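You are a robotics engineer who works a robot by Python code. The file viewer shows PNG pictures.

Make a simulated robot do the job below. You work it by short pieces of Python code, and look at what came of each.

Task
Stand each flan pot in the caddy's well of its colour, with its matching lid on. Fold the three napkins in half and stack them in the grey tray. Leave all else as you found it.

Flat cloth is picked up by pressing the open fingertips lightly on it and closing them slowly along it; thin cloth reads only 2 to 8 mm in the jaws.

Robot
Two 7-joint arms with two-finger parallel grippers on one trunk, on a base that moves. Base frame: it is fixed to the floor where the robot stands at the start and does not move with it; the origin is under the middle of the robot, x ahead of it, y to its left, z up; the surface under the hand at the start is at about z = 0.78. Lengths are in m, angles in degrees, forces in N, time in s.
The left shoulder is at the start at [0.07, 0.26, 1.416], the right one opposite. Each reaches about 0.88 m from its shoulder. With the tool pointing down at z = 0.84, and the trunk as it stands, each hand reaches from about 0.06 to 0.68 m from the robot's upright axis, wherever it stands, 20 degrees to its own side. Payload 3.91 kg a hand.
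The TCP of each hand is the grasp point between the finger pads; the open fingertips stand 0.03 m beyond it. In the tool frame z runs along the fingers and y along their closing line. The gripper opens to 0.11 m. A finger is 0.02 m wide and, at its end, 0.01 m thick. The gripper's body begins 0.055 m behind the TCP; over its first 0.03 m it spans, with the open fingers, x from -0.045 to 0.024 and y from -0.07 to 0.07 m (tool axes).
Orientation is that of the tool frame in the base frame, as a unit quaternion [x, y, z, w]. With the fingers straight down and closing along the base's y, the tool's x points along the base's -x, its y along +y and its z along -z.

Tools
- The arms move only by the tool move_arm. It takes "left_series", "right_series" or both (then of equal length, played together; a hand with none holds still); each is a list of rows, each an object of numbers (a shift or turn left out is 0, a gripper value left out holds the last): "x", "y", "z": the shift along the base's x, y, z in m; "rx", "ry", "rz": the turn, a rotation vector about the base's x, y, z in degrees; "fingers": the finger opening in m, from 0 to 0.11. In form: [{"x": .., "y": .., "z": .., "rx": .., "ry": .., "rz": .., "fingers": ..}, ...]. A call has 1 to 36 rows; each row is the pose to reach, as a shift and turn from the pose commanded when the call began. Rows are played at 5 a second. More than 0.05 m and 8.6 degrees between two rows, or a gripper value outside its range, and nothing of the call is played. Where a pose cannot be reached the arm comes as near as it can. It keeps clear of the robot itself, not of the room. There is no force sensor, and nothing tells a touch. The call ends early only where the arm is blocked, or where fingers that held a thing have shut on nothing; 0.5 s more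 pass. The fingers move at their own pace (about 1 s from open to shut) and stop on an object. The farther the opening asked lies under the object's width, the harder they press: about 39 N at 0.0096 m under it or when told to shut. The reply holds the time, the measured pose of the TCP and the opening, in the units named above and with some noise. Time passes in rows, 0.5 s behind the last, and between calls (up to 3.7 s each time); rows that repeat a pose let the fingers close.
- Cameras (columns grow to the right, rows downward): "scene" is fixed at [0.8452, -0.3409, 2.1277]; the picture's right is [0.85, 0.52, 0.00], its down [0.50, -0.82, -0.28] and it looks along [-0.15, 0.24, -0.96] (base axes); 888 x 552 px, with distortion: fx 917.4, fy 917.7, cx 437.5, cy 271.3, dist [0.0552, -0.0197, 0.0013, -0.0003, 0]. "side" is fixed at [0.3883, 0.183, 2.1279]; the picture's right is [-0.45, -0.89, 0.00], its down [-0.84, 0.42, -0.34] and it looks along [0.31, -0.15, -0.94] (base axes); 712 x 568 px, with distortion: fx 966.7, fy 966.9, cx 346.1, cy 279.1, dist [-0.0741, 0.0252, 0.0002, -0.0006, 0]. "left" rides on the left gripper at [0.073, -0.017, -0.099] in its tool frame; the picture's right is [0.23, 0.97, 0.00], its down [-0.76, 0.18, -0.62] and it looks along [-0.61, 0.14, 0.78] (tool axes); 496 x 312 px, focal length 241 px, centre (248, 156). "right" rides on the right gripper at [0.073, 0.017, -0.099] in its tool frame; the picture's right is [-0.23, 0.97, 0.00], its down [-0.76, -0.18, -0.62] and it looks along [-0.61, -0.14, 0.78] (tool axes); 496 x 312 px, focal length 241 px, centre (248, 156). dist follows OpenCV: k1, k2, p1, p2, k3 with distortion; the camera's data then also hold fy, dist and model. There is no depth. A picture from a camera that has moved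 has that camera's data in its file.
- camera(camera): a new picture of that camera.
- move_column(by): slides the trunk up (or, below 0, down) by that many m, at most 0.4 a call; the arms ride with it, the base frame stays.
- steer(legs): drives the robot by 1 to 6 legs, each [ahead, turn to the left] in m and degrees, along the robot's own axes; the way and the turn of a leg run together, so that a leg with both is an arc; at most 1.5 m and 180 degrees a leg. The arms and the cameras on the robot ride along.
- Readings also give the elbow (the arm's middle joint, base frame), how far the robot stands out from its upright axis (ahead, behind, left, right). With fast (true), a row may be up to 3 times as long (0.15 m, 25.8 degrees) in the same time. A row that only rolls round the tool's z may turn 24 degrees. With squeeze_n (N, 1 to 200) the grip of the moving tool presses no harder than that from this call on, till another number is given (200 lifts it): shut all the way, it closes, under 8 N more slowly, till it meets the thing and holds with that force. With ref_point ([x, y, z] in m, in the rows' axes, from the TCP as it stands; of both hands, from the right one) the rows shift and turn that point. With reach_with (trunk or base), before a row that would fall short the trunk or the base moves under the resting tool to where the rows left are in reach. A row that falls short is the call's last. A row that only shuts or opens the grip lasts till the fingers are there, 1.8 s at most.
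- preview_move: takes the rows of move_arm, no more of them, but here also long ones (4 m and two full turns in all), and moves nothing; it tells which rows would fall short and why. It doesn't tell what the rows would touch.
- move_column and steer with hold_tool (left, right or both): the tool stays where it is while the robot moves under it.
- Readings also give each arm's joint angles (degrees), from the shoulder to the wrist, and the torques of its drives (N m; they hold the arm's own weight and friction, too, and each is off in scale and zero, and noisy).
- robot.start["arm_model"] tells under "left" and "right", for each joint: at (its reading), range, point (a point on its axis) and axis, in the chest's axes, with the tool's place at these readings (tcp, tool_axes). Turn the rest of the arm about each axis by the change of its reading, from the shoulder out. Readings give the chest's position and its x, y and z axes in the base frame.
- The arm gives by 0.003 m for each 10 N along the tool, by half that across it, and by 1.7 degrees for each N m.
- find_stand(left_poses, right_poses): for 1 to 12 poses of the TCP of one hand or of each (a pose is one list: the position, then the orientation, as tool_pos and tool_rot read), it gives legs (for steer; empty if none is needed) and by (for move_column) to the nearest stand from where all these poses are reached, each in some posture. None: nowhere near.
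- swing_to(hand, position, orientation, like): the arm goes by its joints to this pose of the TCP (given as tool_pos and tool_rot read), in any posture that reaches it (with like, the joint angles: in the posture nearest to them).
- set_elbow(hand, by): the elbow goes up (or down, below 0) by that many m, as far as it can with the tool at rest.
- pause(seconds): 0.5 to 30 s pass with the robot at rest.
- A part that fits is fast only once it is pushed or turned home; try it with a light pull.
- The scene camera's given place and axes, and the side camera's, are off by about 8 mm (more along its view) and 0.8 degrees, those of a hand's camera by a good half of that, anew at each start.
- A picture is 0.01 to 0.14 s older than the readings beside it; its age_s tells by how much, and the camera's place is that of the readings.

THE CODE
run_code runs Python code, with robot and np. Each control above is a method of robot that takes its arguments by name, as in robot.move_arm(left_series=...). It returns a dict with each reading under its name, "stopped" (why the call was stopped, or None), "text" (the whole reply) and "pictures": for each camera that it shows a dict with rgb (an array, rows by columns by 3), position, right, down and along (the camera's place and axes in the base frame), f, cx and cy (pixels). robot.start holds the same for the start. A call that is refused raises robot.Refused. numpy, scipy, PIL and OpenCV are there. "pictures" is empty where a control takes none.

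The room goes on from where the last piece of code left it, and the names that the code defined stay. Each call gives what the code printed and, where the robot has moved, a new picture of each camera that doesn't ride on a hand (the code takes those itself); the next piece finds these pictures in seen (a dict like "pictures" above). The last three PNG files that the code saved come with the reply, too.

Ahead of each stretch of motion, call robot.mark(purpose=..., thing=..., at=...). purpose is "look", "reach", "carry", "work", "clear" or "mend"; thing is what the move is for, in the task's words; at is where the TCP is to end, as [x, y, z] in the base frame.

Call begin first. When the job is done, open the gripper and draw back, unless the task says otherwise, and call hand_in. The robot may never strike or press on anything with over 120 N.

Request:
begin()

```text
The code runs in /workdir/runs/start0.
t: 0.0
left_tool_pos: [0.5496, 0.2487, 1.0047]
left_tool_rot: [0.0, 1.0, 0.0, 0.0]
left_gripper_width: 0.11
left_joint angles: [81.2, 28.9, -105.2, 83.5, -69.8, -5.5, 144.6]
left_joint torques: [23.11, 0.22, 7.6, -1.05, -0.01, 0.01, 0.22]
left_elbow: [0.41, 0.417, 1.355]
right_tool_pos: [0.5348, -0.2377, 0.9124]
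right_tool_rot: [0.0, 1.0, 0.0, 0.0]
right_gripper_width: 0.11
right_joint angles: [19.5, -0.8, -3.0, 82.3, 1.1, -101.9, 2.0]
right_joint torques: [17.3, -0.35, -0.39, 7.02, 0.09, 0.01, -0.07]
right_elbow: [0.226, -0.253, 1.069]
trunk travel left (down, up): [-0.926, 0.014]
robot x, y, heading: [-0.0002, -0.002, -0.1]
stands out: [0.61, 0.28, 0.5, 0.32]
chest position: [0.0003, 0.0001, 1.4154]
chest axes: [[1.0, 0.0, -0.0002], [0.0, 1.0, -0.0001], [0.0002, 0.0001, 1.0]]
at 0 s; pictures: scene, side
```

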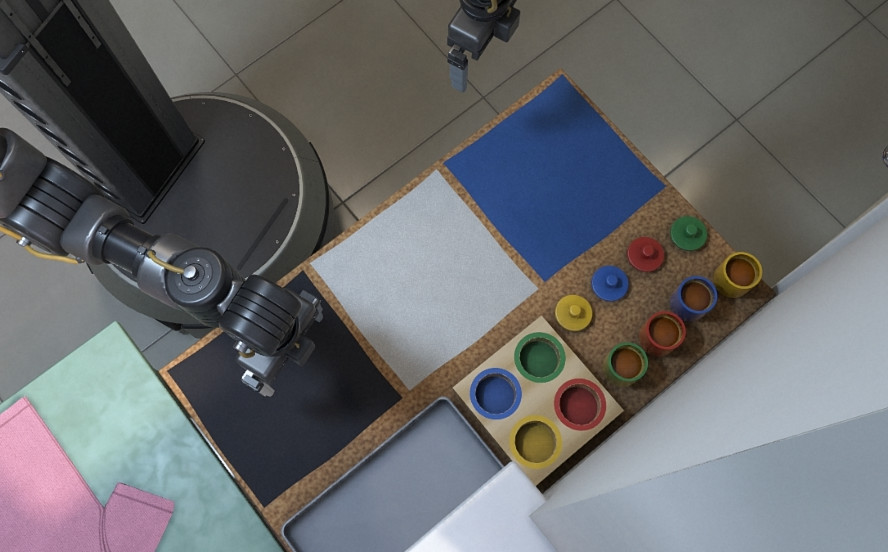

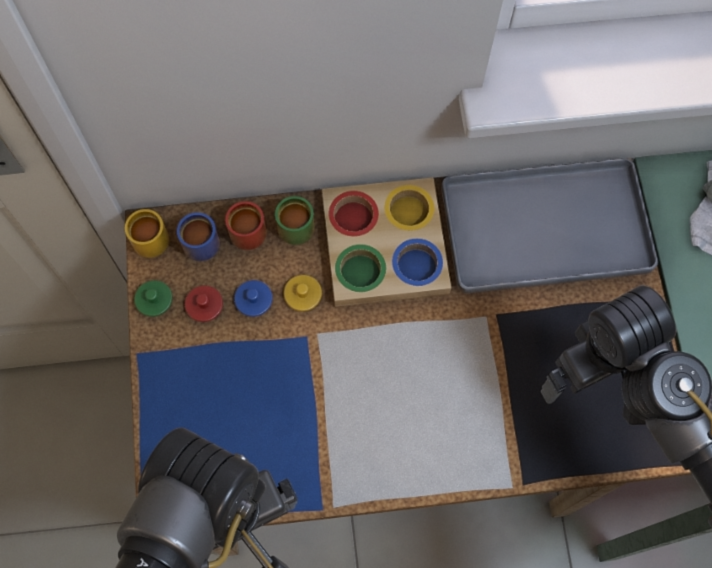

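```python
import cv2, json
from PIL import Image
print(robot.start.keys())
print(robot.start['arm_model'])
P0={}
for c in ['scene','side','left','right']:
    r=robot.camera(camera=c)
    p=r['pictures'][c]; P0[c]=p
    print(c,{k:(v if k!='rgb' else v.shape) for k,v in p.items()})
def save(name,img,s=1):
    im=Image.fromarray(img)
    if s!=1: im=im.resize((int(im.width*s),int(im.height*s)),Image.BICUBIC)
    im.save(name)
save('l.png',P0['left']['rgb'],2);save('r.png',P0['right']['rgb'],2)
save('side.png',P0['side']['rgb'],2)
```

```text
dict_keys(['stopped', 'text', 't', 'left_tool_pos', 'left_tool_rot', 'left_gripper_width', 'left_joint angles', 'left_joint torques', 'left_elbow', 'right_tool_pos', 'right_tool_rot', 'right_gripper_width', 'right_joint angles', 'right_joint torques', 'right_elbow', 'trunk travel left (down, up)', 'robot x, y, heading', 'stands out', 'chest position', 'chest axes', 'pictures', 'arm_model'])
{'left': {'at': [81.21, 28.93, -105.18, 83.48, -69.84, -5.47, 144.62], 'range': [[-66.0, 170.0], [-23.0, 147.0], [-147.0, 147.0], [2.0, 144.0], [-84.0, 84.0], [-115.0, 115.0], [-172.0, 172.0]], 'point': [[0.0697, 0.1877, 0.0001], [0.0697, 0.2601, 0.0001], [0.1679, 0.315, -0.0151], [0.4101, 0.4169, -0.0607], [0.5552, 0.2528, -0.1432], [0.5492, 0.2485, -0.2204], [0.5492, 0.2485, -0.2754]], 'axis': [[0.0, -1.0, -0.0001], [0.1526, -0.0001, 0.9883], [-0.8649, -0.4838, 0.1335], [-0.2725, 0.2292, -0.9345], [-0.8115, -0.5765, 0.0952], [-0.5792, 0.8152, 0.0], [-0.0001, -0.0001, 1.0]], 'slides': [False, False, False, False, False, False, False], 'tcp': [0.5492, 0.2486, -0.4104], 'tool_axes': [[-1.0, -0.0003, -0.0001], [-0.0003, 1.0, 0.0001], [0.0001, 0.0001, -1.0]]}, 'right': {'at': [19.54, -0.82, -2.99, 82.3, 1.09, -101.88, 2.04], 'range': [[-66.0, 170.0],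 [-23.0, 147.0], [-147.0, 147.0], [2.0, 144.0], [-84.0, 84.0], [-115.0, 115.0], [-172.0, 172.0]], 'point': [[0.0697, -0.1879, 0.0001], [0.0697, -0.2602, 0.0001], [0.1077, -0.2586, -0.1069], [0.2255, -0.2532, -0.3461], [0.4587, -0.2405, -0.3287], [0.5345, -0.2378, -0.3128], [0.5345, -0.2378, -0.3678]], 'axis': [[0.0, -1.0, -0.0001], [-0.9424, 0.0, -0.3346], [0.3346, 0.0144, -0.9423], [0.0539, -0.9985, 0.0039], [0.2056, 0.0073, -0.9786], [0.0353, -0.9994, 0.0], [-0.0002, 0.0, -1.0]], 'slides': [False, False, False, False, False, False, False], 'tcp': [0.5345, -0.2378, -0.5028], 'tool_axes': [[-1.0, 0.0003, 0.0002], [0.0003, 1.0, 0.0], [-0.0002, 0.0, -1.0]]}}
scene {'position': array([ 0.8452, -0.3409,  2.1277]), 'right': array([0.8536, 0.521 , 0.    ]), 'down': array([ 0.5   , -0.8191, -0.2811]), 'along': array([-0.1465,  0.24  , -0.9597]), 'f': 917.4, 'cx': 437.5, 'cy': 271.3, 'fy': 917.7, 'dist': array([ 0.0552, -0.0197,  0.0013, -0.0003,  0.    ]), 'model': 'radial', 'age_s': 0.12, 'rgb': (552, 888, 3)}
side {'position': array([0.3883, 0.183 , 2.1279]), 'right': array([-0.4465, -0.8948,  0.    ]), 'down': array([-0.8399,  0.4191, -0.3447]), 'along': array([ 0.3085, -0.1539, -0.9387]), 'f': 966.7, 'cx': 346.1, 'cy': 279.1, 'fy': 966.9, 'dist': array([-0.0741,  0.0252,  0.0002, -0.0006,  0.    ]), 'model': 'radial', 'age_s': 0.069, 'rgb': (568, 712, 3)}
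left {'position': array([0.4767, 0.2304, 1.1041]), 'right': array([-2.258e-01,  9.742e-01, -3.000e-04]), 'down': array([0.7623, 0.1768, 0.6226]), 'along': array([ 0.6066,  0.1404, -0.7825]), 'f': 240.7, 'cx': 248.0, 'cy': 156.0, 'age_s': 0.021, 'rgb': (312, 496, 3)}
right {'position': array([ 0.4621, -0.2202,  1.0113]), 'right': array([ 2.295e-01,  9.733e-01, -7.000e-04]), 'down': array([ 0.7617, -0.1792,  0.6227]), 'along': array([ 0.6059, -0.1434, -0.7825]), 'f': 240.7, 'cx': 248.0, 'cy': 156.0, 'age_s': 0.027, 'rgb': (312, 496, 3)}
at 0 s; pictures: l.png, r.png, side.png
```

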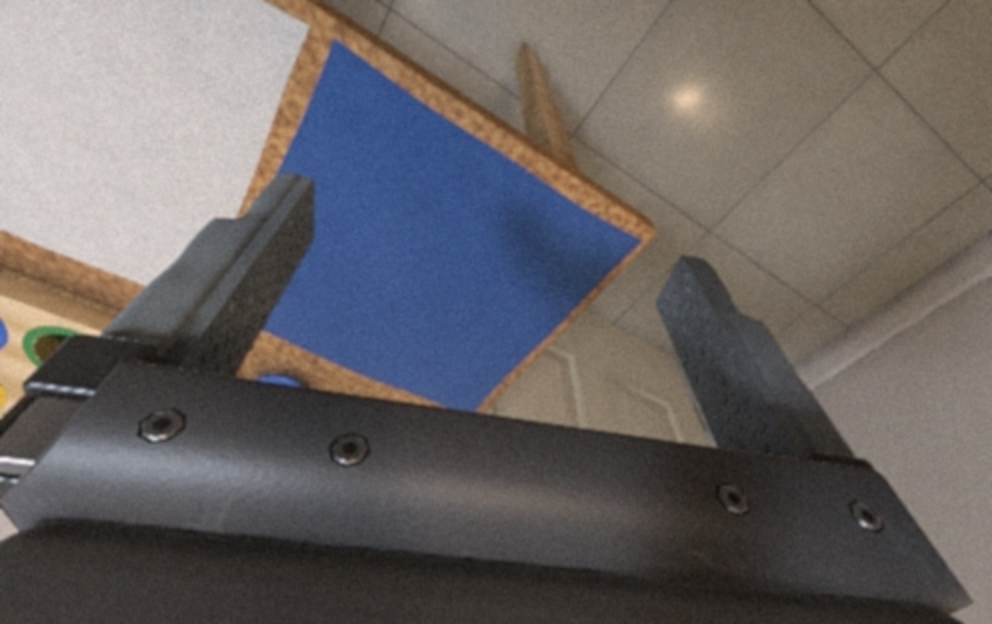

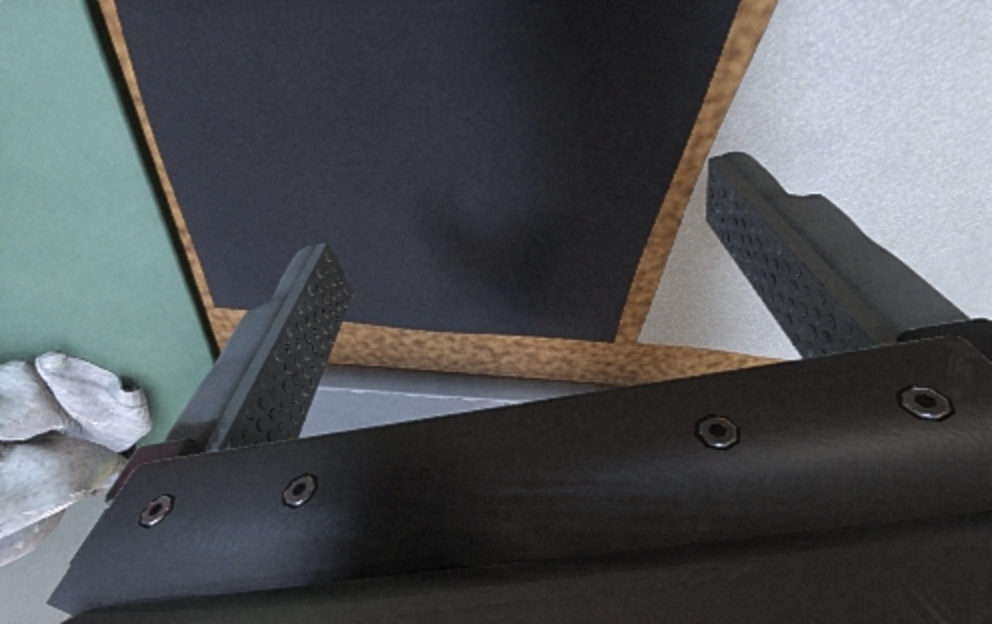

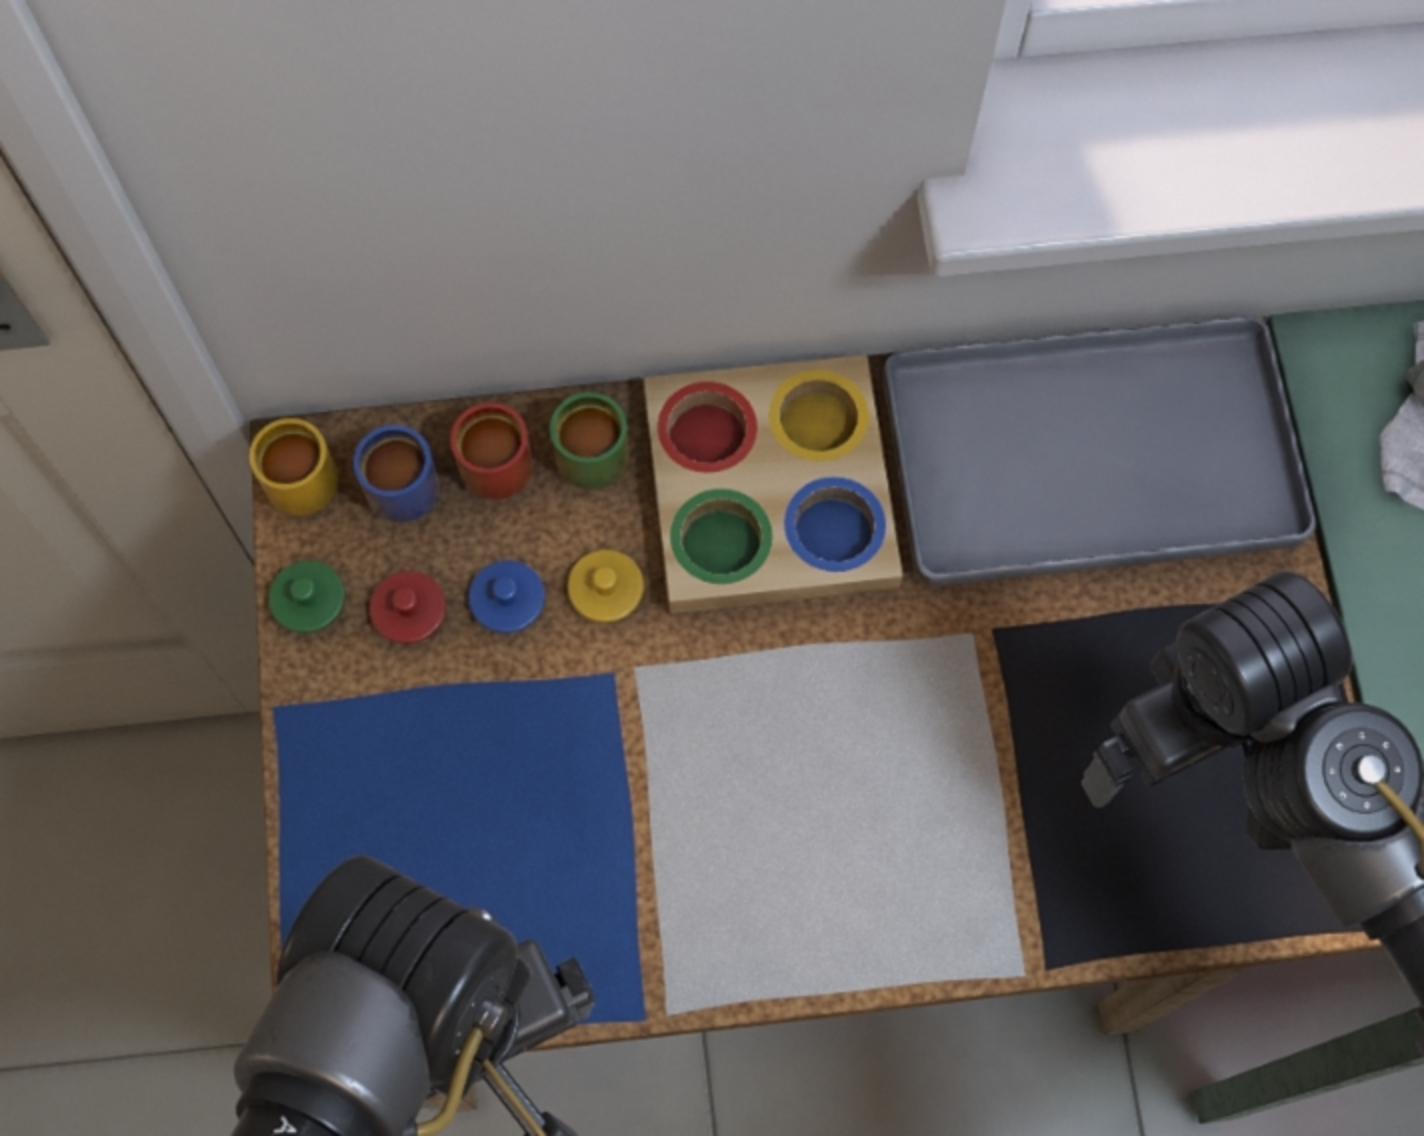

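```python
def grab(c,n=6):
    ims=[]
    for i in range(n):
        p=robot.camera(camera=c)['pictures'][c]; ims.append(p['rgb'].astype(np.float32))
    p=dict(p); p['rgb']=np.clip(np.mean(ims,0),0,255).astype(np.uint8); return p
def KD(p):
    K=np.array([[p['f'],0,p['cx']],[0,p.get('fy',p['f']),p['cy']],[0,0,1.]])
    return K,np.array(p.get('dist',np.zeros(5)),float)
def Rm(p): return np.array([p['right'],p['down'],p['along']],float)
def ray(p,uv):
    K,D=KD(p); uv=np.array(uv,float).reshape(-1,1,2)
    n=cv2.undistortPoints(uv,K,D).reshape(-1,2)
    d=np.c_[n,np.ones(len(n))]@Rm(p); return d/np.linalg.norm(d,axis=1,keepdims=True)
def onz(p,uv,z):
    d=ray(p,uv); o=np.array(p['position']); X=o+d*((z-o[2])/d[:,2])[:,None]
    return X[0] if np.ndim(uv)==1 else X
def proj(p,X):
    K,D=KD(p); Xa=np.array(X,float).reshape(-1,3); c=(Xa-p['position'])@Rm(p).T
    uv=cv2.projectPoints(c,np.zeros(3),np.zeros(3),K,D)[0].reshape(-1,2)
    return uv[0] if np.ndim(X)==1 else uv
def tri(obs):
    A=np.zeros((3,3));b=np.zeros(3)
    for p,uv in obs:
        d=ray(p,uv)[0];M=np.eye(3)-np.outer(d,d);A+=M;b+=M@p['position']
    X=np.linalg.solve(A,b)
    return X,[np.round(proj(p,X)-uv,1) for p,uv in obs]
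def crop(p,box,s,name,grid=20,gain=1):
    img=p['rgb'] if isinstance(p,dict) else p
    x0,y0,x1,y1=box
    im=np.clip(img[y0:y1,x0:x1].astype(np.float32)*gain,0,255).astype(np.uint8)
    im=cv2.resize(im,None,fx=s,fy=s,interpolation=cv2.INTER_CUBIC)
    if grid:
        for x in range((x0//grid+1)*grid,x1,grid):
            X=int((x-x0+.5)*s); cv2.line(im,(X,0),(X,10),(255,255,255),1); cv2.putText(im,str(x),(X-12,22),0,0.4,(255,255,255),1)
        for y in range((y0//grid+1)*grid,y1,grid):
            Y=int((y-y0+.5)*s); cv2.line(im,(0,Y),(10,Y),(255,255,255),1); cv2.putText(im,str(y),(12,Y+4),0,0.4,(255,255,255),1)
    Image.fromarray(im).save(name)
SC=grab('scene');SD=grab('side');L0=grab('left');R0=grab('right')
crop(SC,(540,200,790,410),5,'a.png',gain=1.3)
crop(SD,(115,175,345,335),6,'b.png',gain=1.3)
crop(SC,(430,300,650,500),5,'c.png')
print(robot.pause.__doc__)
```

```text
None
at 0 s; pictures: a.png, b.png, c.png
```

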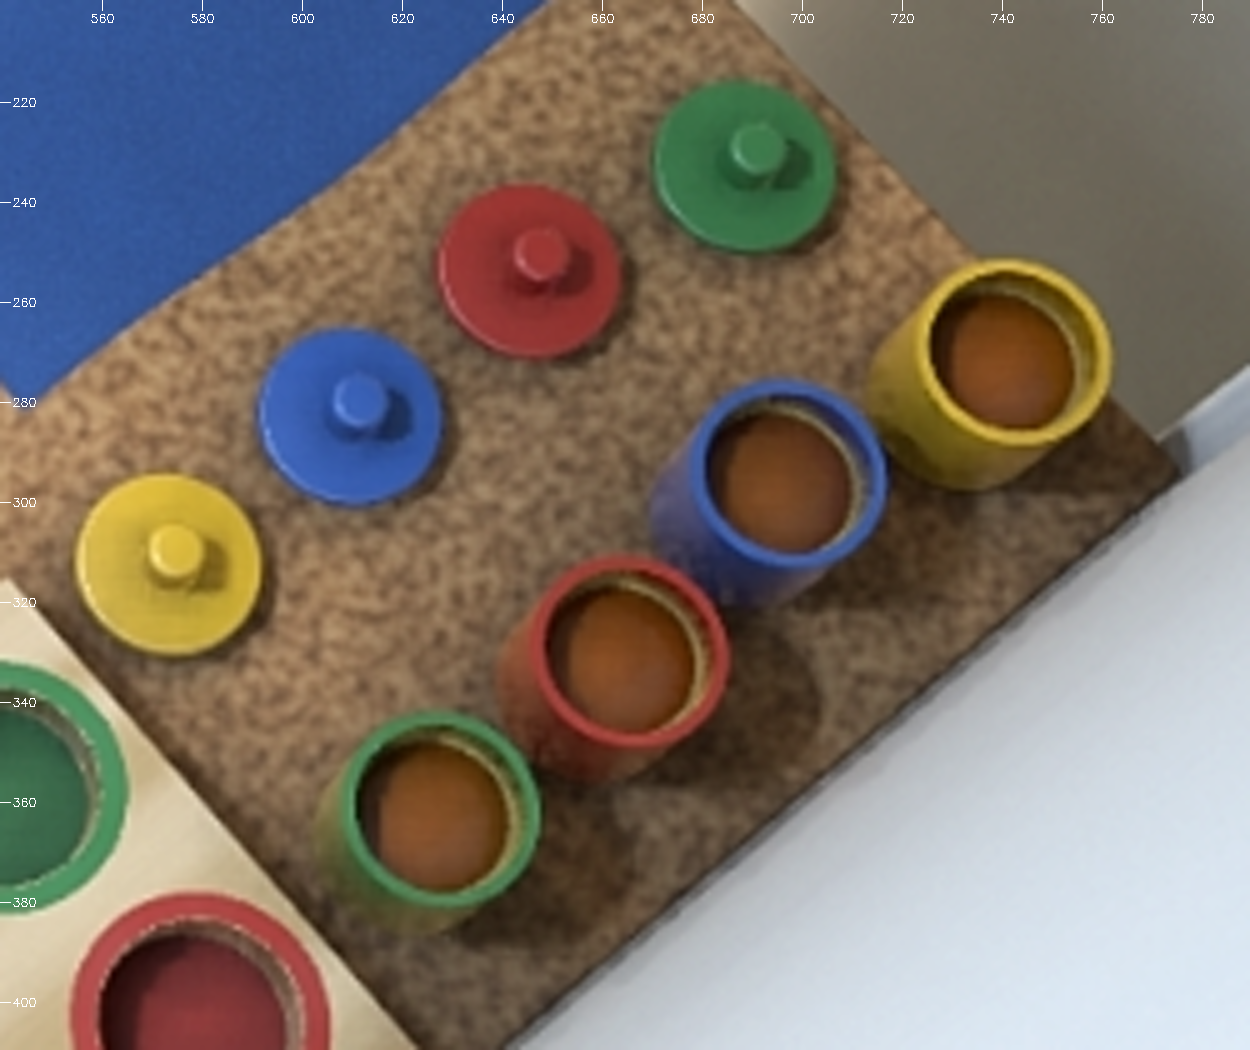

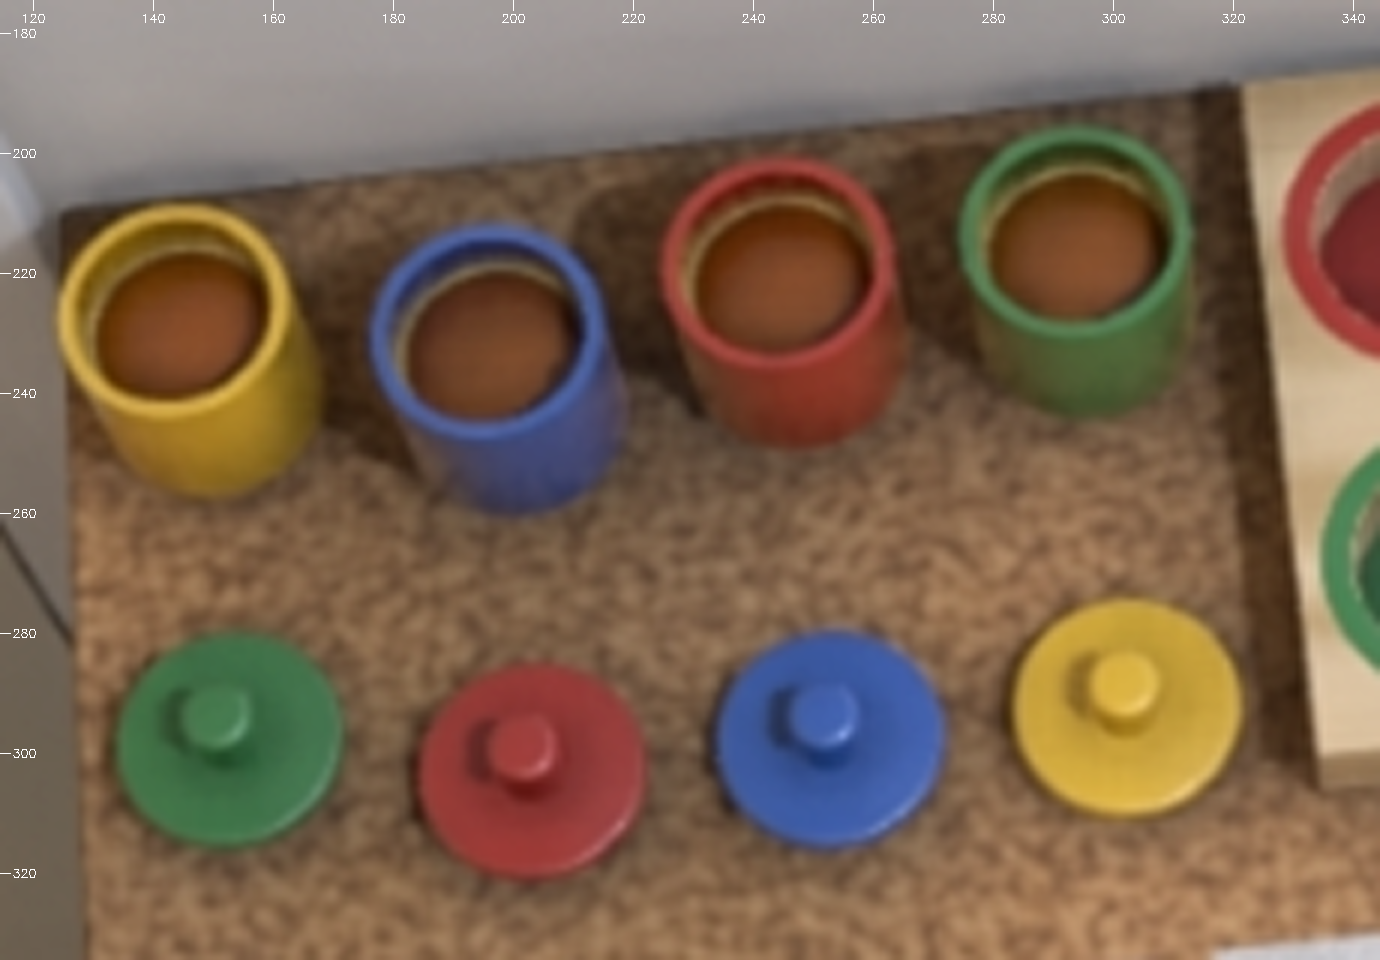

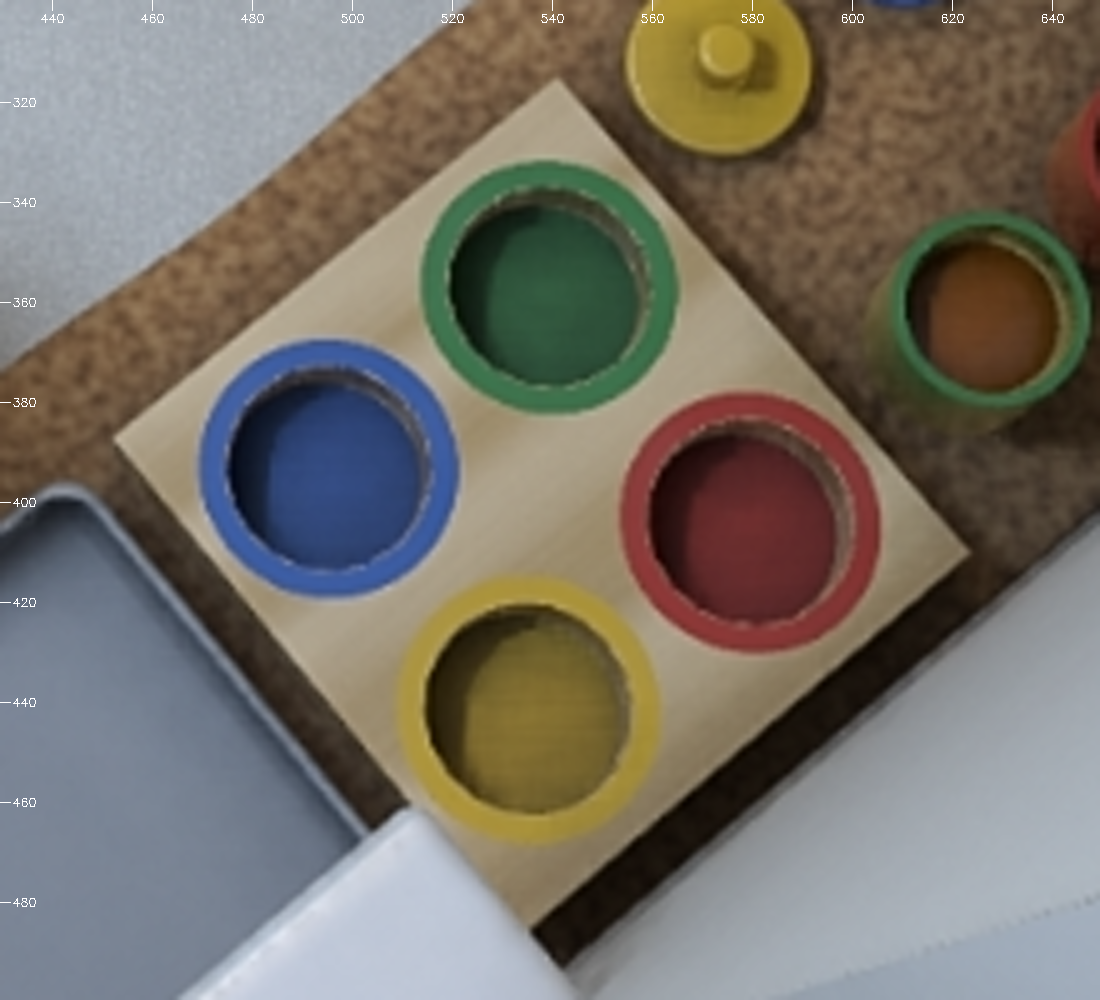

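```python
crop(SD,(310,150,680,330),4,'a.png',gain=1.2)
crop(SD,(115,290,530,540),3,'b.png',gain=1.3)
crop(SC,(140,50,700,552),2.5,'c.png',grid=40,gain=1.2)
```

```text
at 0 s; pictures: a.png, b.png, c.png
```

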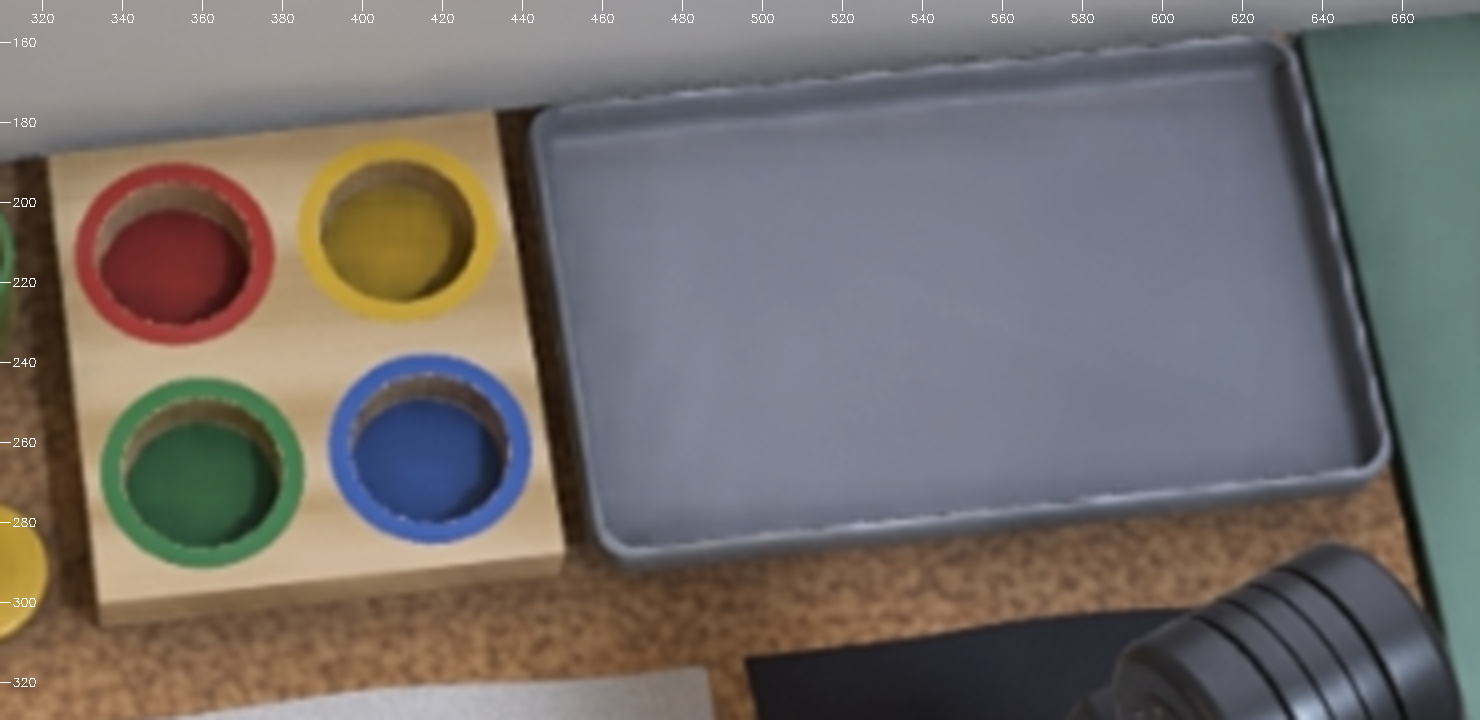

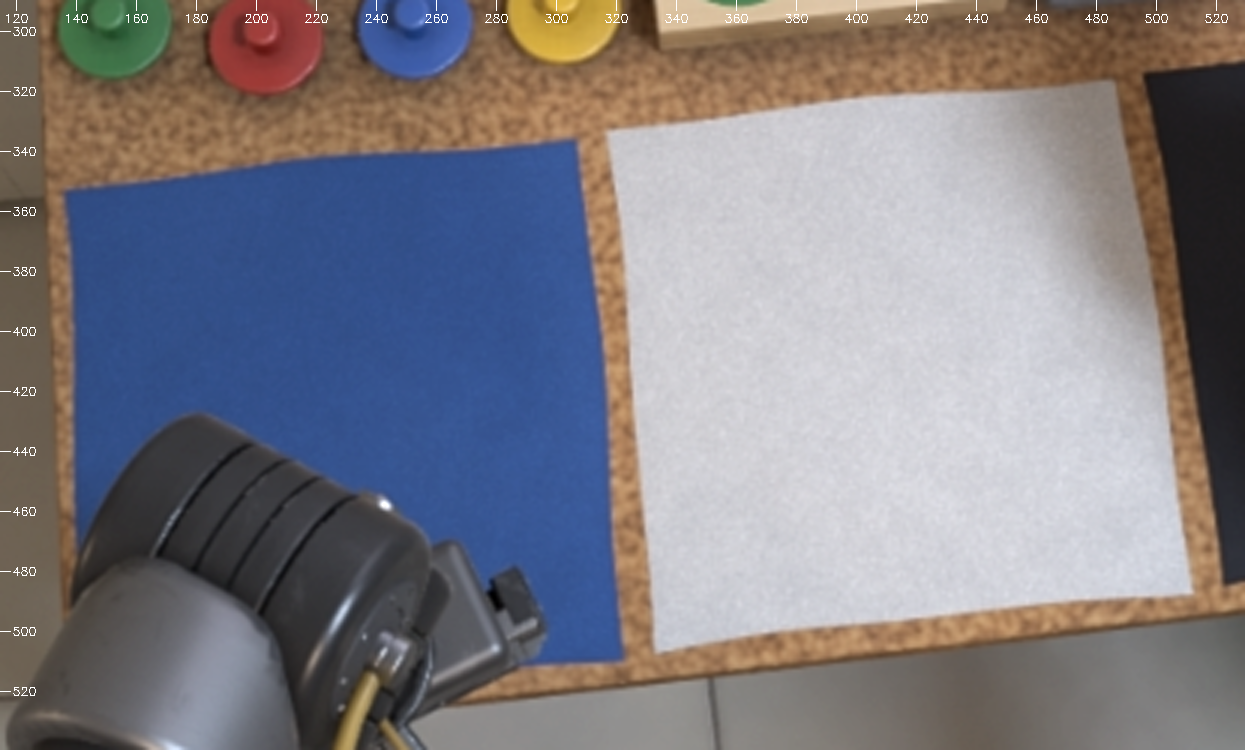

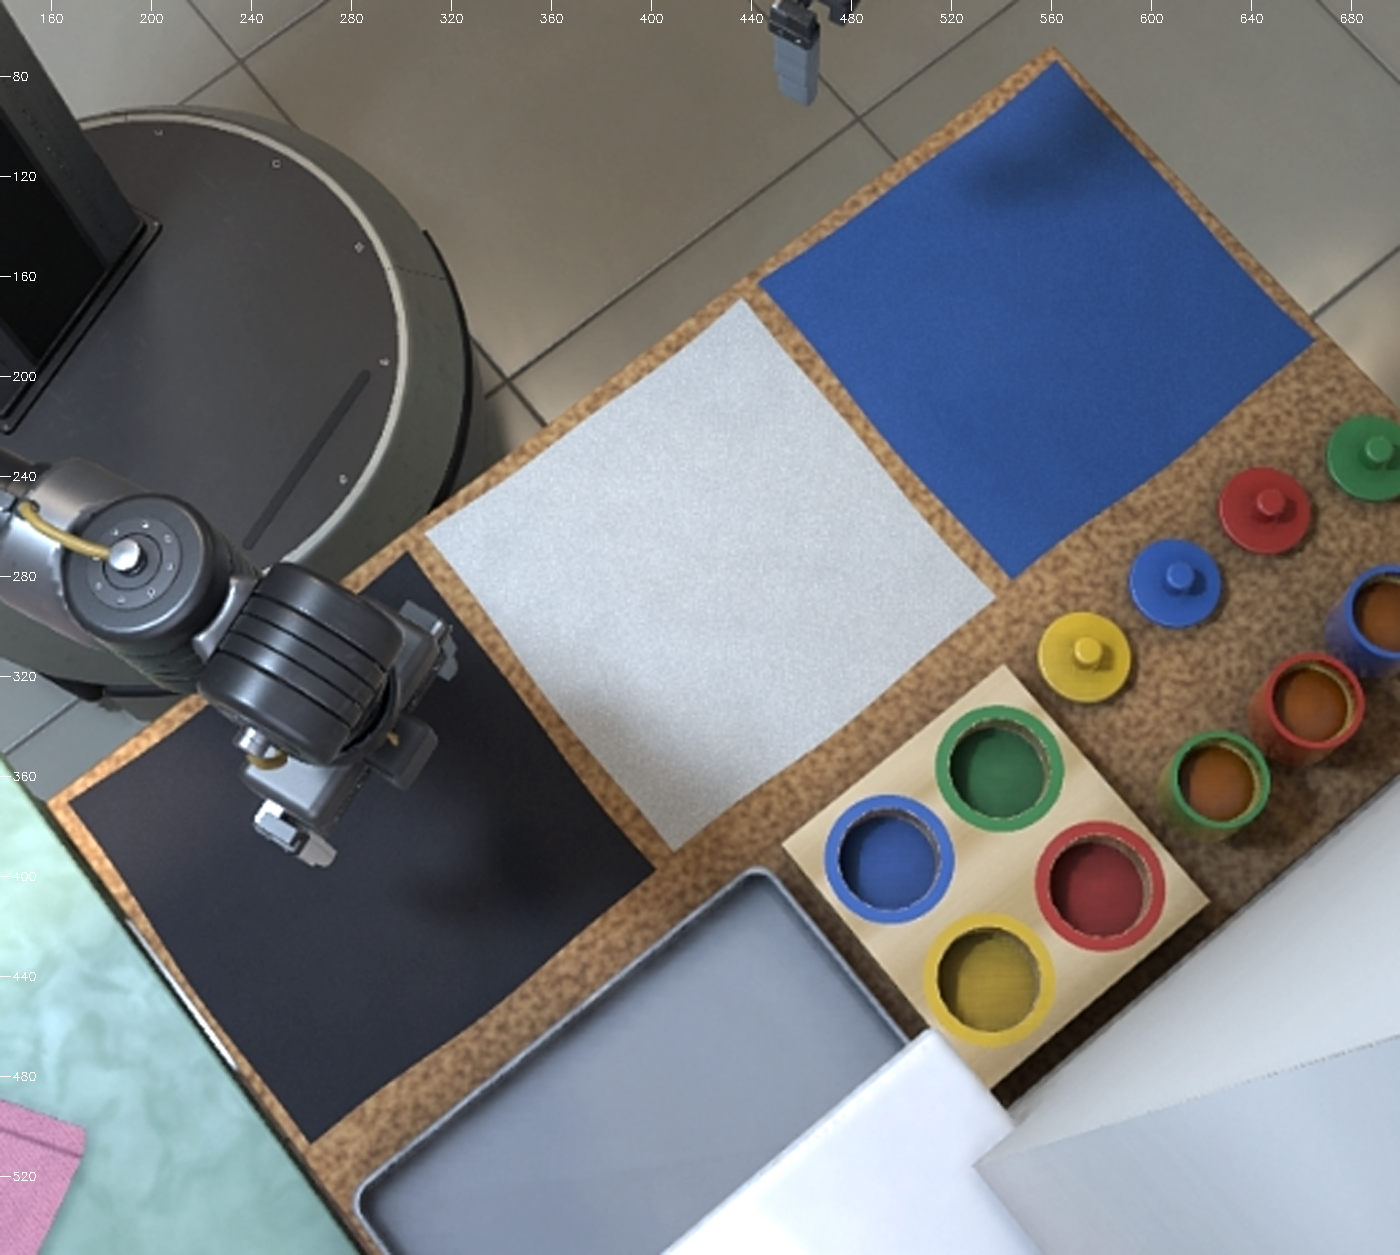

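```python
def cv(box,s,x,y): return np.array([box[0]+x/s-.5,box[1]+y/s-.5])
A=lambda x,y:cv((540,200),5,x,y); B=lambda x,y:cv((115,175),6,x,y); C=lambda x,y:cv((430,300),5,x,y)
D_=lambda x,y:cv((310,150),4,x,y); E=lambda x,y:cv((115,290),3,x,y); F=lambda x,y:cv((140,50),2.5,x,y)
pts={
'knob_g':dict(scene=A(759,148),side=B(215,715)),
'knob_r':dict(scene=A(542,253),side=B(521,746)),
'knob_b':dict(scene=A(361,398),side=B(824,713)),
'knob_y':dict(scene=A(177,550),side=B(1124,683)),
'lid_g':dict(scene=A(744,165),side=B(230,738)),
'lid_r':dict(scene=A(529,270),side=B(533,770)),
'lid_b':dict(scene=A(350,415),side=B(831,738)),
'lid_y':dict(scene=A(169,564),side=B(1128,707)),
'pot_y':dict(scene=A(1013,352),side=B(175,310)),
'pot_b':dict(scene=A(788,474),side=B(489,331)),
'pot_r':dict(scene=A(629,651),side=B(778,263)),
'pot_g':dict(scene=A(440,809),side=B(1076,232)),
'well_g':dict(scene=C(550,287),side=D_(202,473)),
'well_b':dict(scene=C(329,468),side=D_(430,448)),
'well_r':dict(scene=C(751,522),side=D_(175,254)),
'well_y':dict(scene=C(529,709),side=D_(398,231)),
'cad_nl':dict(scene=C(558,78),side=D_(98,604)),
'cad_nr':dict(scene=C(114,439),side=D_(566,552)),
'cad_fl':dict(scene=C(971,551),side=D_(48,156)),
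'bl_fl':dict(scene=F(1316,341),side=E(65,190)),
'bl_fr':dict(scene=F(1012,580),side=E(576,140)),
'bl_nr':dict(scene=F(758,284),side=E(623,660)),
'wh_fl':dict(scene=F(996,597),side=E(608,131)),
'wh_fr':dict(scene=F(675,852),side=E(1115,81)),
'wh_nl':dict(scene=F(742,297),side=E(656,652)),
'wh_nr':dict(scene=F(425,534),side=E(1192,594)),
'bk_fl':dict(scene=F(657,870),side=E(1144,73)),
'bk_nl':dict(scene=F(408,550),side=E(1224,584)),
'sill':dict(scene=C(412,805),side=np.array([935,262])/2.),
}
cams={'scene':SC,'side':SD}
for k,v in pts.items():
    X,e=tri([(cams[c],v[c]) for c in v]); print(k,np.round(X,4),e)
crop(L0,(0,0,496,312),3,'a.png',gain=1.2)
crop(R0,(0,0,496,312),3,'b.png',gain=1.2)
```

```text
knob_g [0.9303 0.235  0.8202] [array([-5.2,  1.2]), array([-4.8, -2.5])]
knob_r [0.8904 0.1723 0.8197] [array([-5.3,  1.1]), array([-4.9, -2.5])]
knob_b [0.8656 0.1042 0.8206] [array([-5.5,  1. ]), array([-5.1, -2.6])]
knob_y [0.8416 0.0365 0.8173] [array([-5.6,  1. ]), array([-5.2, -2.5])]
lid_g [0.9299 0.2347 0.8044] [array([-5.3,  1.2]), array([-4.9, -2.6])]
lid_r [0.8901 0.1721 0.8028] [array([-5.3,  1.1]), array([-5. , -2.5])]
lid_b [0.8656 0.1042 0.8022] [array([-5.5,  1. ]), array([-5.1, -2.5])]
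lid_y [0.8415 0.0364 0.8001] [array([-5.6,  1. ]), array([-5.2, -2.6])]
pot_y [1.018  0.2032 0.8511] [array([-5.8,  1.2]), array([-5. , -2.8])]
pot_b [0.9797 0.1376 0.8497] [array([-5.9,  1.2]), array([-5.1, -2.7])]
pot_r [0.965  0.0681 0.849 ] [array([-5.8,  1.1]), array([-5.1, -2.7])]
pot_g [9.408e-01 3.000e-04 8.478e-01] [array([-5.9,  1. ]), array([-5.2, -2.6])]
well_g [ 0.832  -0.0523  0.8189] [array([-5.8,  0.9]), array([-5.3, -2.5])]
well_b [ 0.8038 -0.1308  0.8185] [array([-5.9,  0.9]), array([-5.4, -2.4])]
well_r [ 0.9136 -0.082   0.8207] [array([-6.2,  0.9]), array([-5.4, -2.6])]
well_y [ 0.8856 -0.1603  0.8193] [array([-6.4,  0.9]), array([-5.6, -2.6])]
cad_nl [0.8037 0.0032 0.8183] [array([-5.4,  0.9]), array([-5.1, -2.4])]
cad_nr [ 0.7468 -0.1557  0.8178] [array([-6.1,  0.8]), array([-5.7, -2.5])]
cad_fl [ 0.9701 -0.0572  0.8224] [array([-6.4,  1. ]), array([-5.4, -2.7])]
bl_fl [0.8665 0.2889 0.7951] [array([-5.1,  1.2]), array([-4.9, -2.5])]
bl_fr [0.7814 0.0588 0.7899] [array([-5.2,  0.9]), array([-5. , -2.4])]
bl_nr [0.5495 0.1461 0.786 ] [array([-4.3,  0.7]), array([-4.7, -2.1])]
wh_fl [0.7782 0.0436 0.7923] [array([-5.5,  0.9]), array([-5.2, -2.5])]
wh_fr [ 0.6929 -0.1879  0.7868] [array([-6.3,  0.8]), array([-6. , -2.5])]
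wh_nl [0.546  0.1316 0.79  ] [array([-4.7,  0.7]), array([-5. , -2.3])]
wh_nr [ 0.4598 -0.1003  0.7832] [array([-5.1,  0.5]), array([-5.4, -2.2])]
bk_fl [ 0.6897 -0.2023  0.788 ] [array([-6.2,  0.8]), array([-5.9, -2.4])]
bk_nl [ 0.4572 -0.1149  0.7862] [array([-5.4,  0.5]), array([-5.6, -2.3])]
sill [ 0.8668 -0.2229  1.0301] [array([-6.2,  0.9]), array([-5.3, -2.3])]
at 0 s; pictures: a.png, b.png
```

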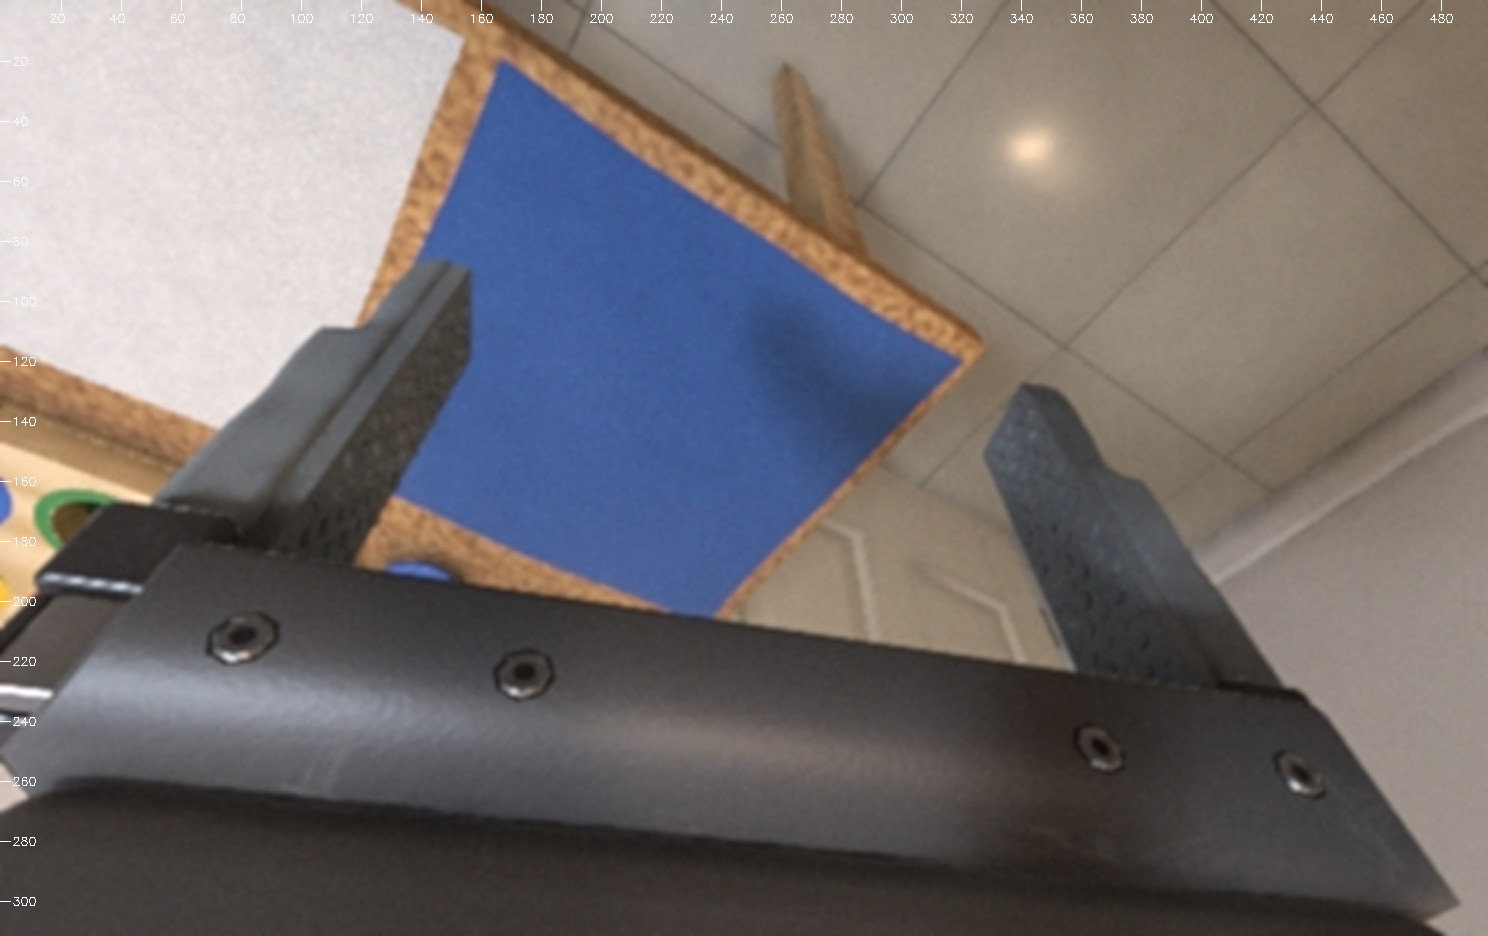

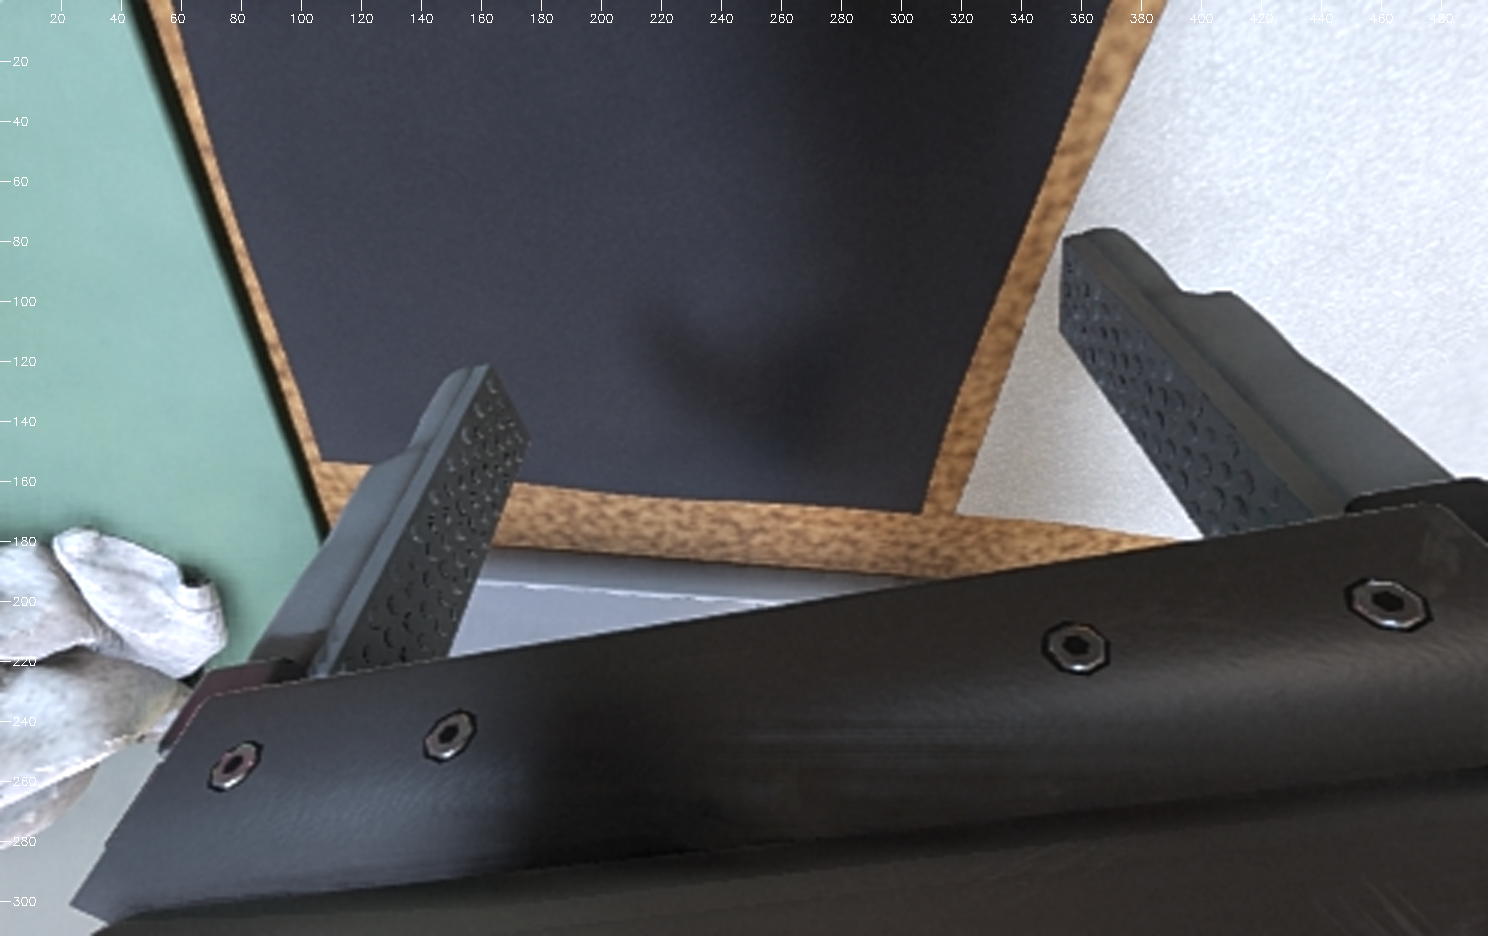

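```python
from scipy.spatial.transform import Rotation as Rot
from scipy.optimize import least_squares
S0=robot.start
def tp(r,h): return np.array(r[h+'_tool_pos']),Rot.from_quat(r[h+'_tool_rot']).as_matrix()
G=lambda x,y:cv((0,0),3,x,y)
tips={'left':[((.01,-.055,.03),G(470,272)),((-.01,-.055,.03),G(470,355)),((.01,.055,.03),G(1026,385)),((-.01,.055,.03),G(984,455))],
      'right':[((.01,-.055,.03),G(489,365)),((-.01,-.055,.03),G(530,438)),((.01,.055,.03),G(1064,238)),((-.01,.055,.03),G(1060,328))]}
for h,p in (('left',L0),('right',R0)):
    t,R=tp(S0,h)
    print(h,'cam in tool',R.T@(p['position']-t),(Rm(p)@R).round(4))
    for X,uv in tips[h]: print(X,proj(p,t+R@np.array(X)).round(1),uv.round(1))
r=robot.camera(camera='left'); print(r.keys()); print(r['text'])
crop(SC,(420,0,540,110),8,'a.png',gain=1.5)
crop(SC,(200,260,340,410),7,'b.png',gain=1.5)
crop(SD,(520,290,690,430),7,'c.png',gain=1.8)
```

```text
left cam in tool [ 0.0729 -0.0183 -0.0994] [[ 2.258e-01  9.742e-01  3.000e-04]
 [-7.623e-01  1.768e-01 -6.226e-01]
 [-6.066e-01  1.404e-01  7.825e-01]]
(0.01, -0.055, 0.03) [158.5  85.9] [156.2  90.2]
(-0.01, -0.055, 0.03) [158.5 116.8] [156.2 117.8]
(0.01, 0.055, 0.03) [340.  124.4] [341.5 127.8]
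(-0.01, 0.055, 0.03) [326.4 149.4] [327.5 151.2]
right cam in tool [ 0.0727  0.0175 -0.0989] [[-2.295e-01  9.733e-01  7.000e-04]
 [-7.617e-01 -1.792e-01 -6.227e-01]
 [-6.059e-01 -1.434e-01  7.825e-01]]
(0.01, -0.055, 0.03) [157.6 124.5] [162.5 121.2]
(-0.01, -0.055, 0.03) [171.2 149.6] [176.2 145.5]
(0.01, 0.055, 0.03) [339.9  85.3] [354.2  78.8]
(-0.01, 0.055, 0.03) [339.9 116.3] [352.8 108.8]
dict_keys(['stopped', 'text', 'taken', 'pictures'])
taken
at 0 s; pictures: a.png, b.png, c.png
```

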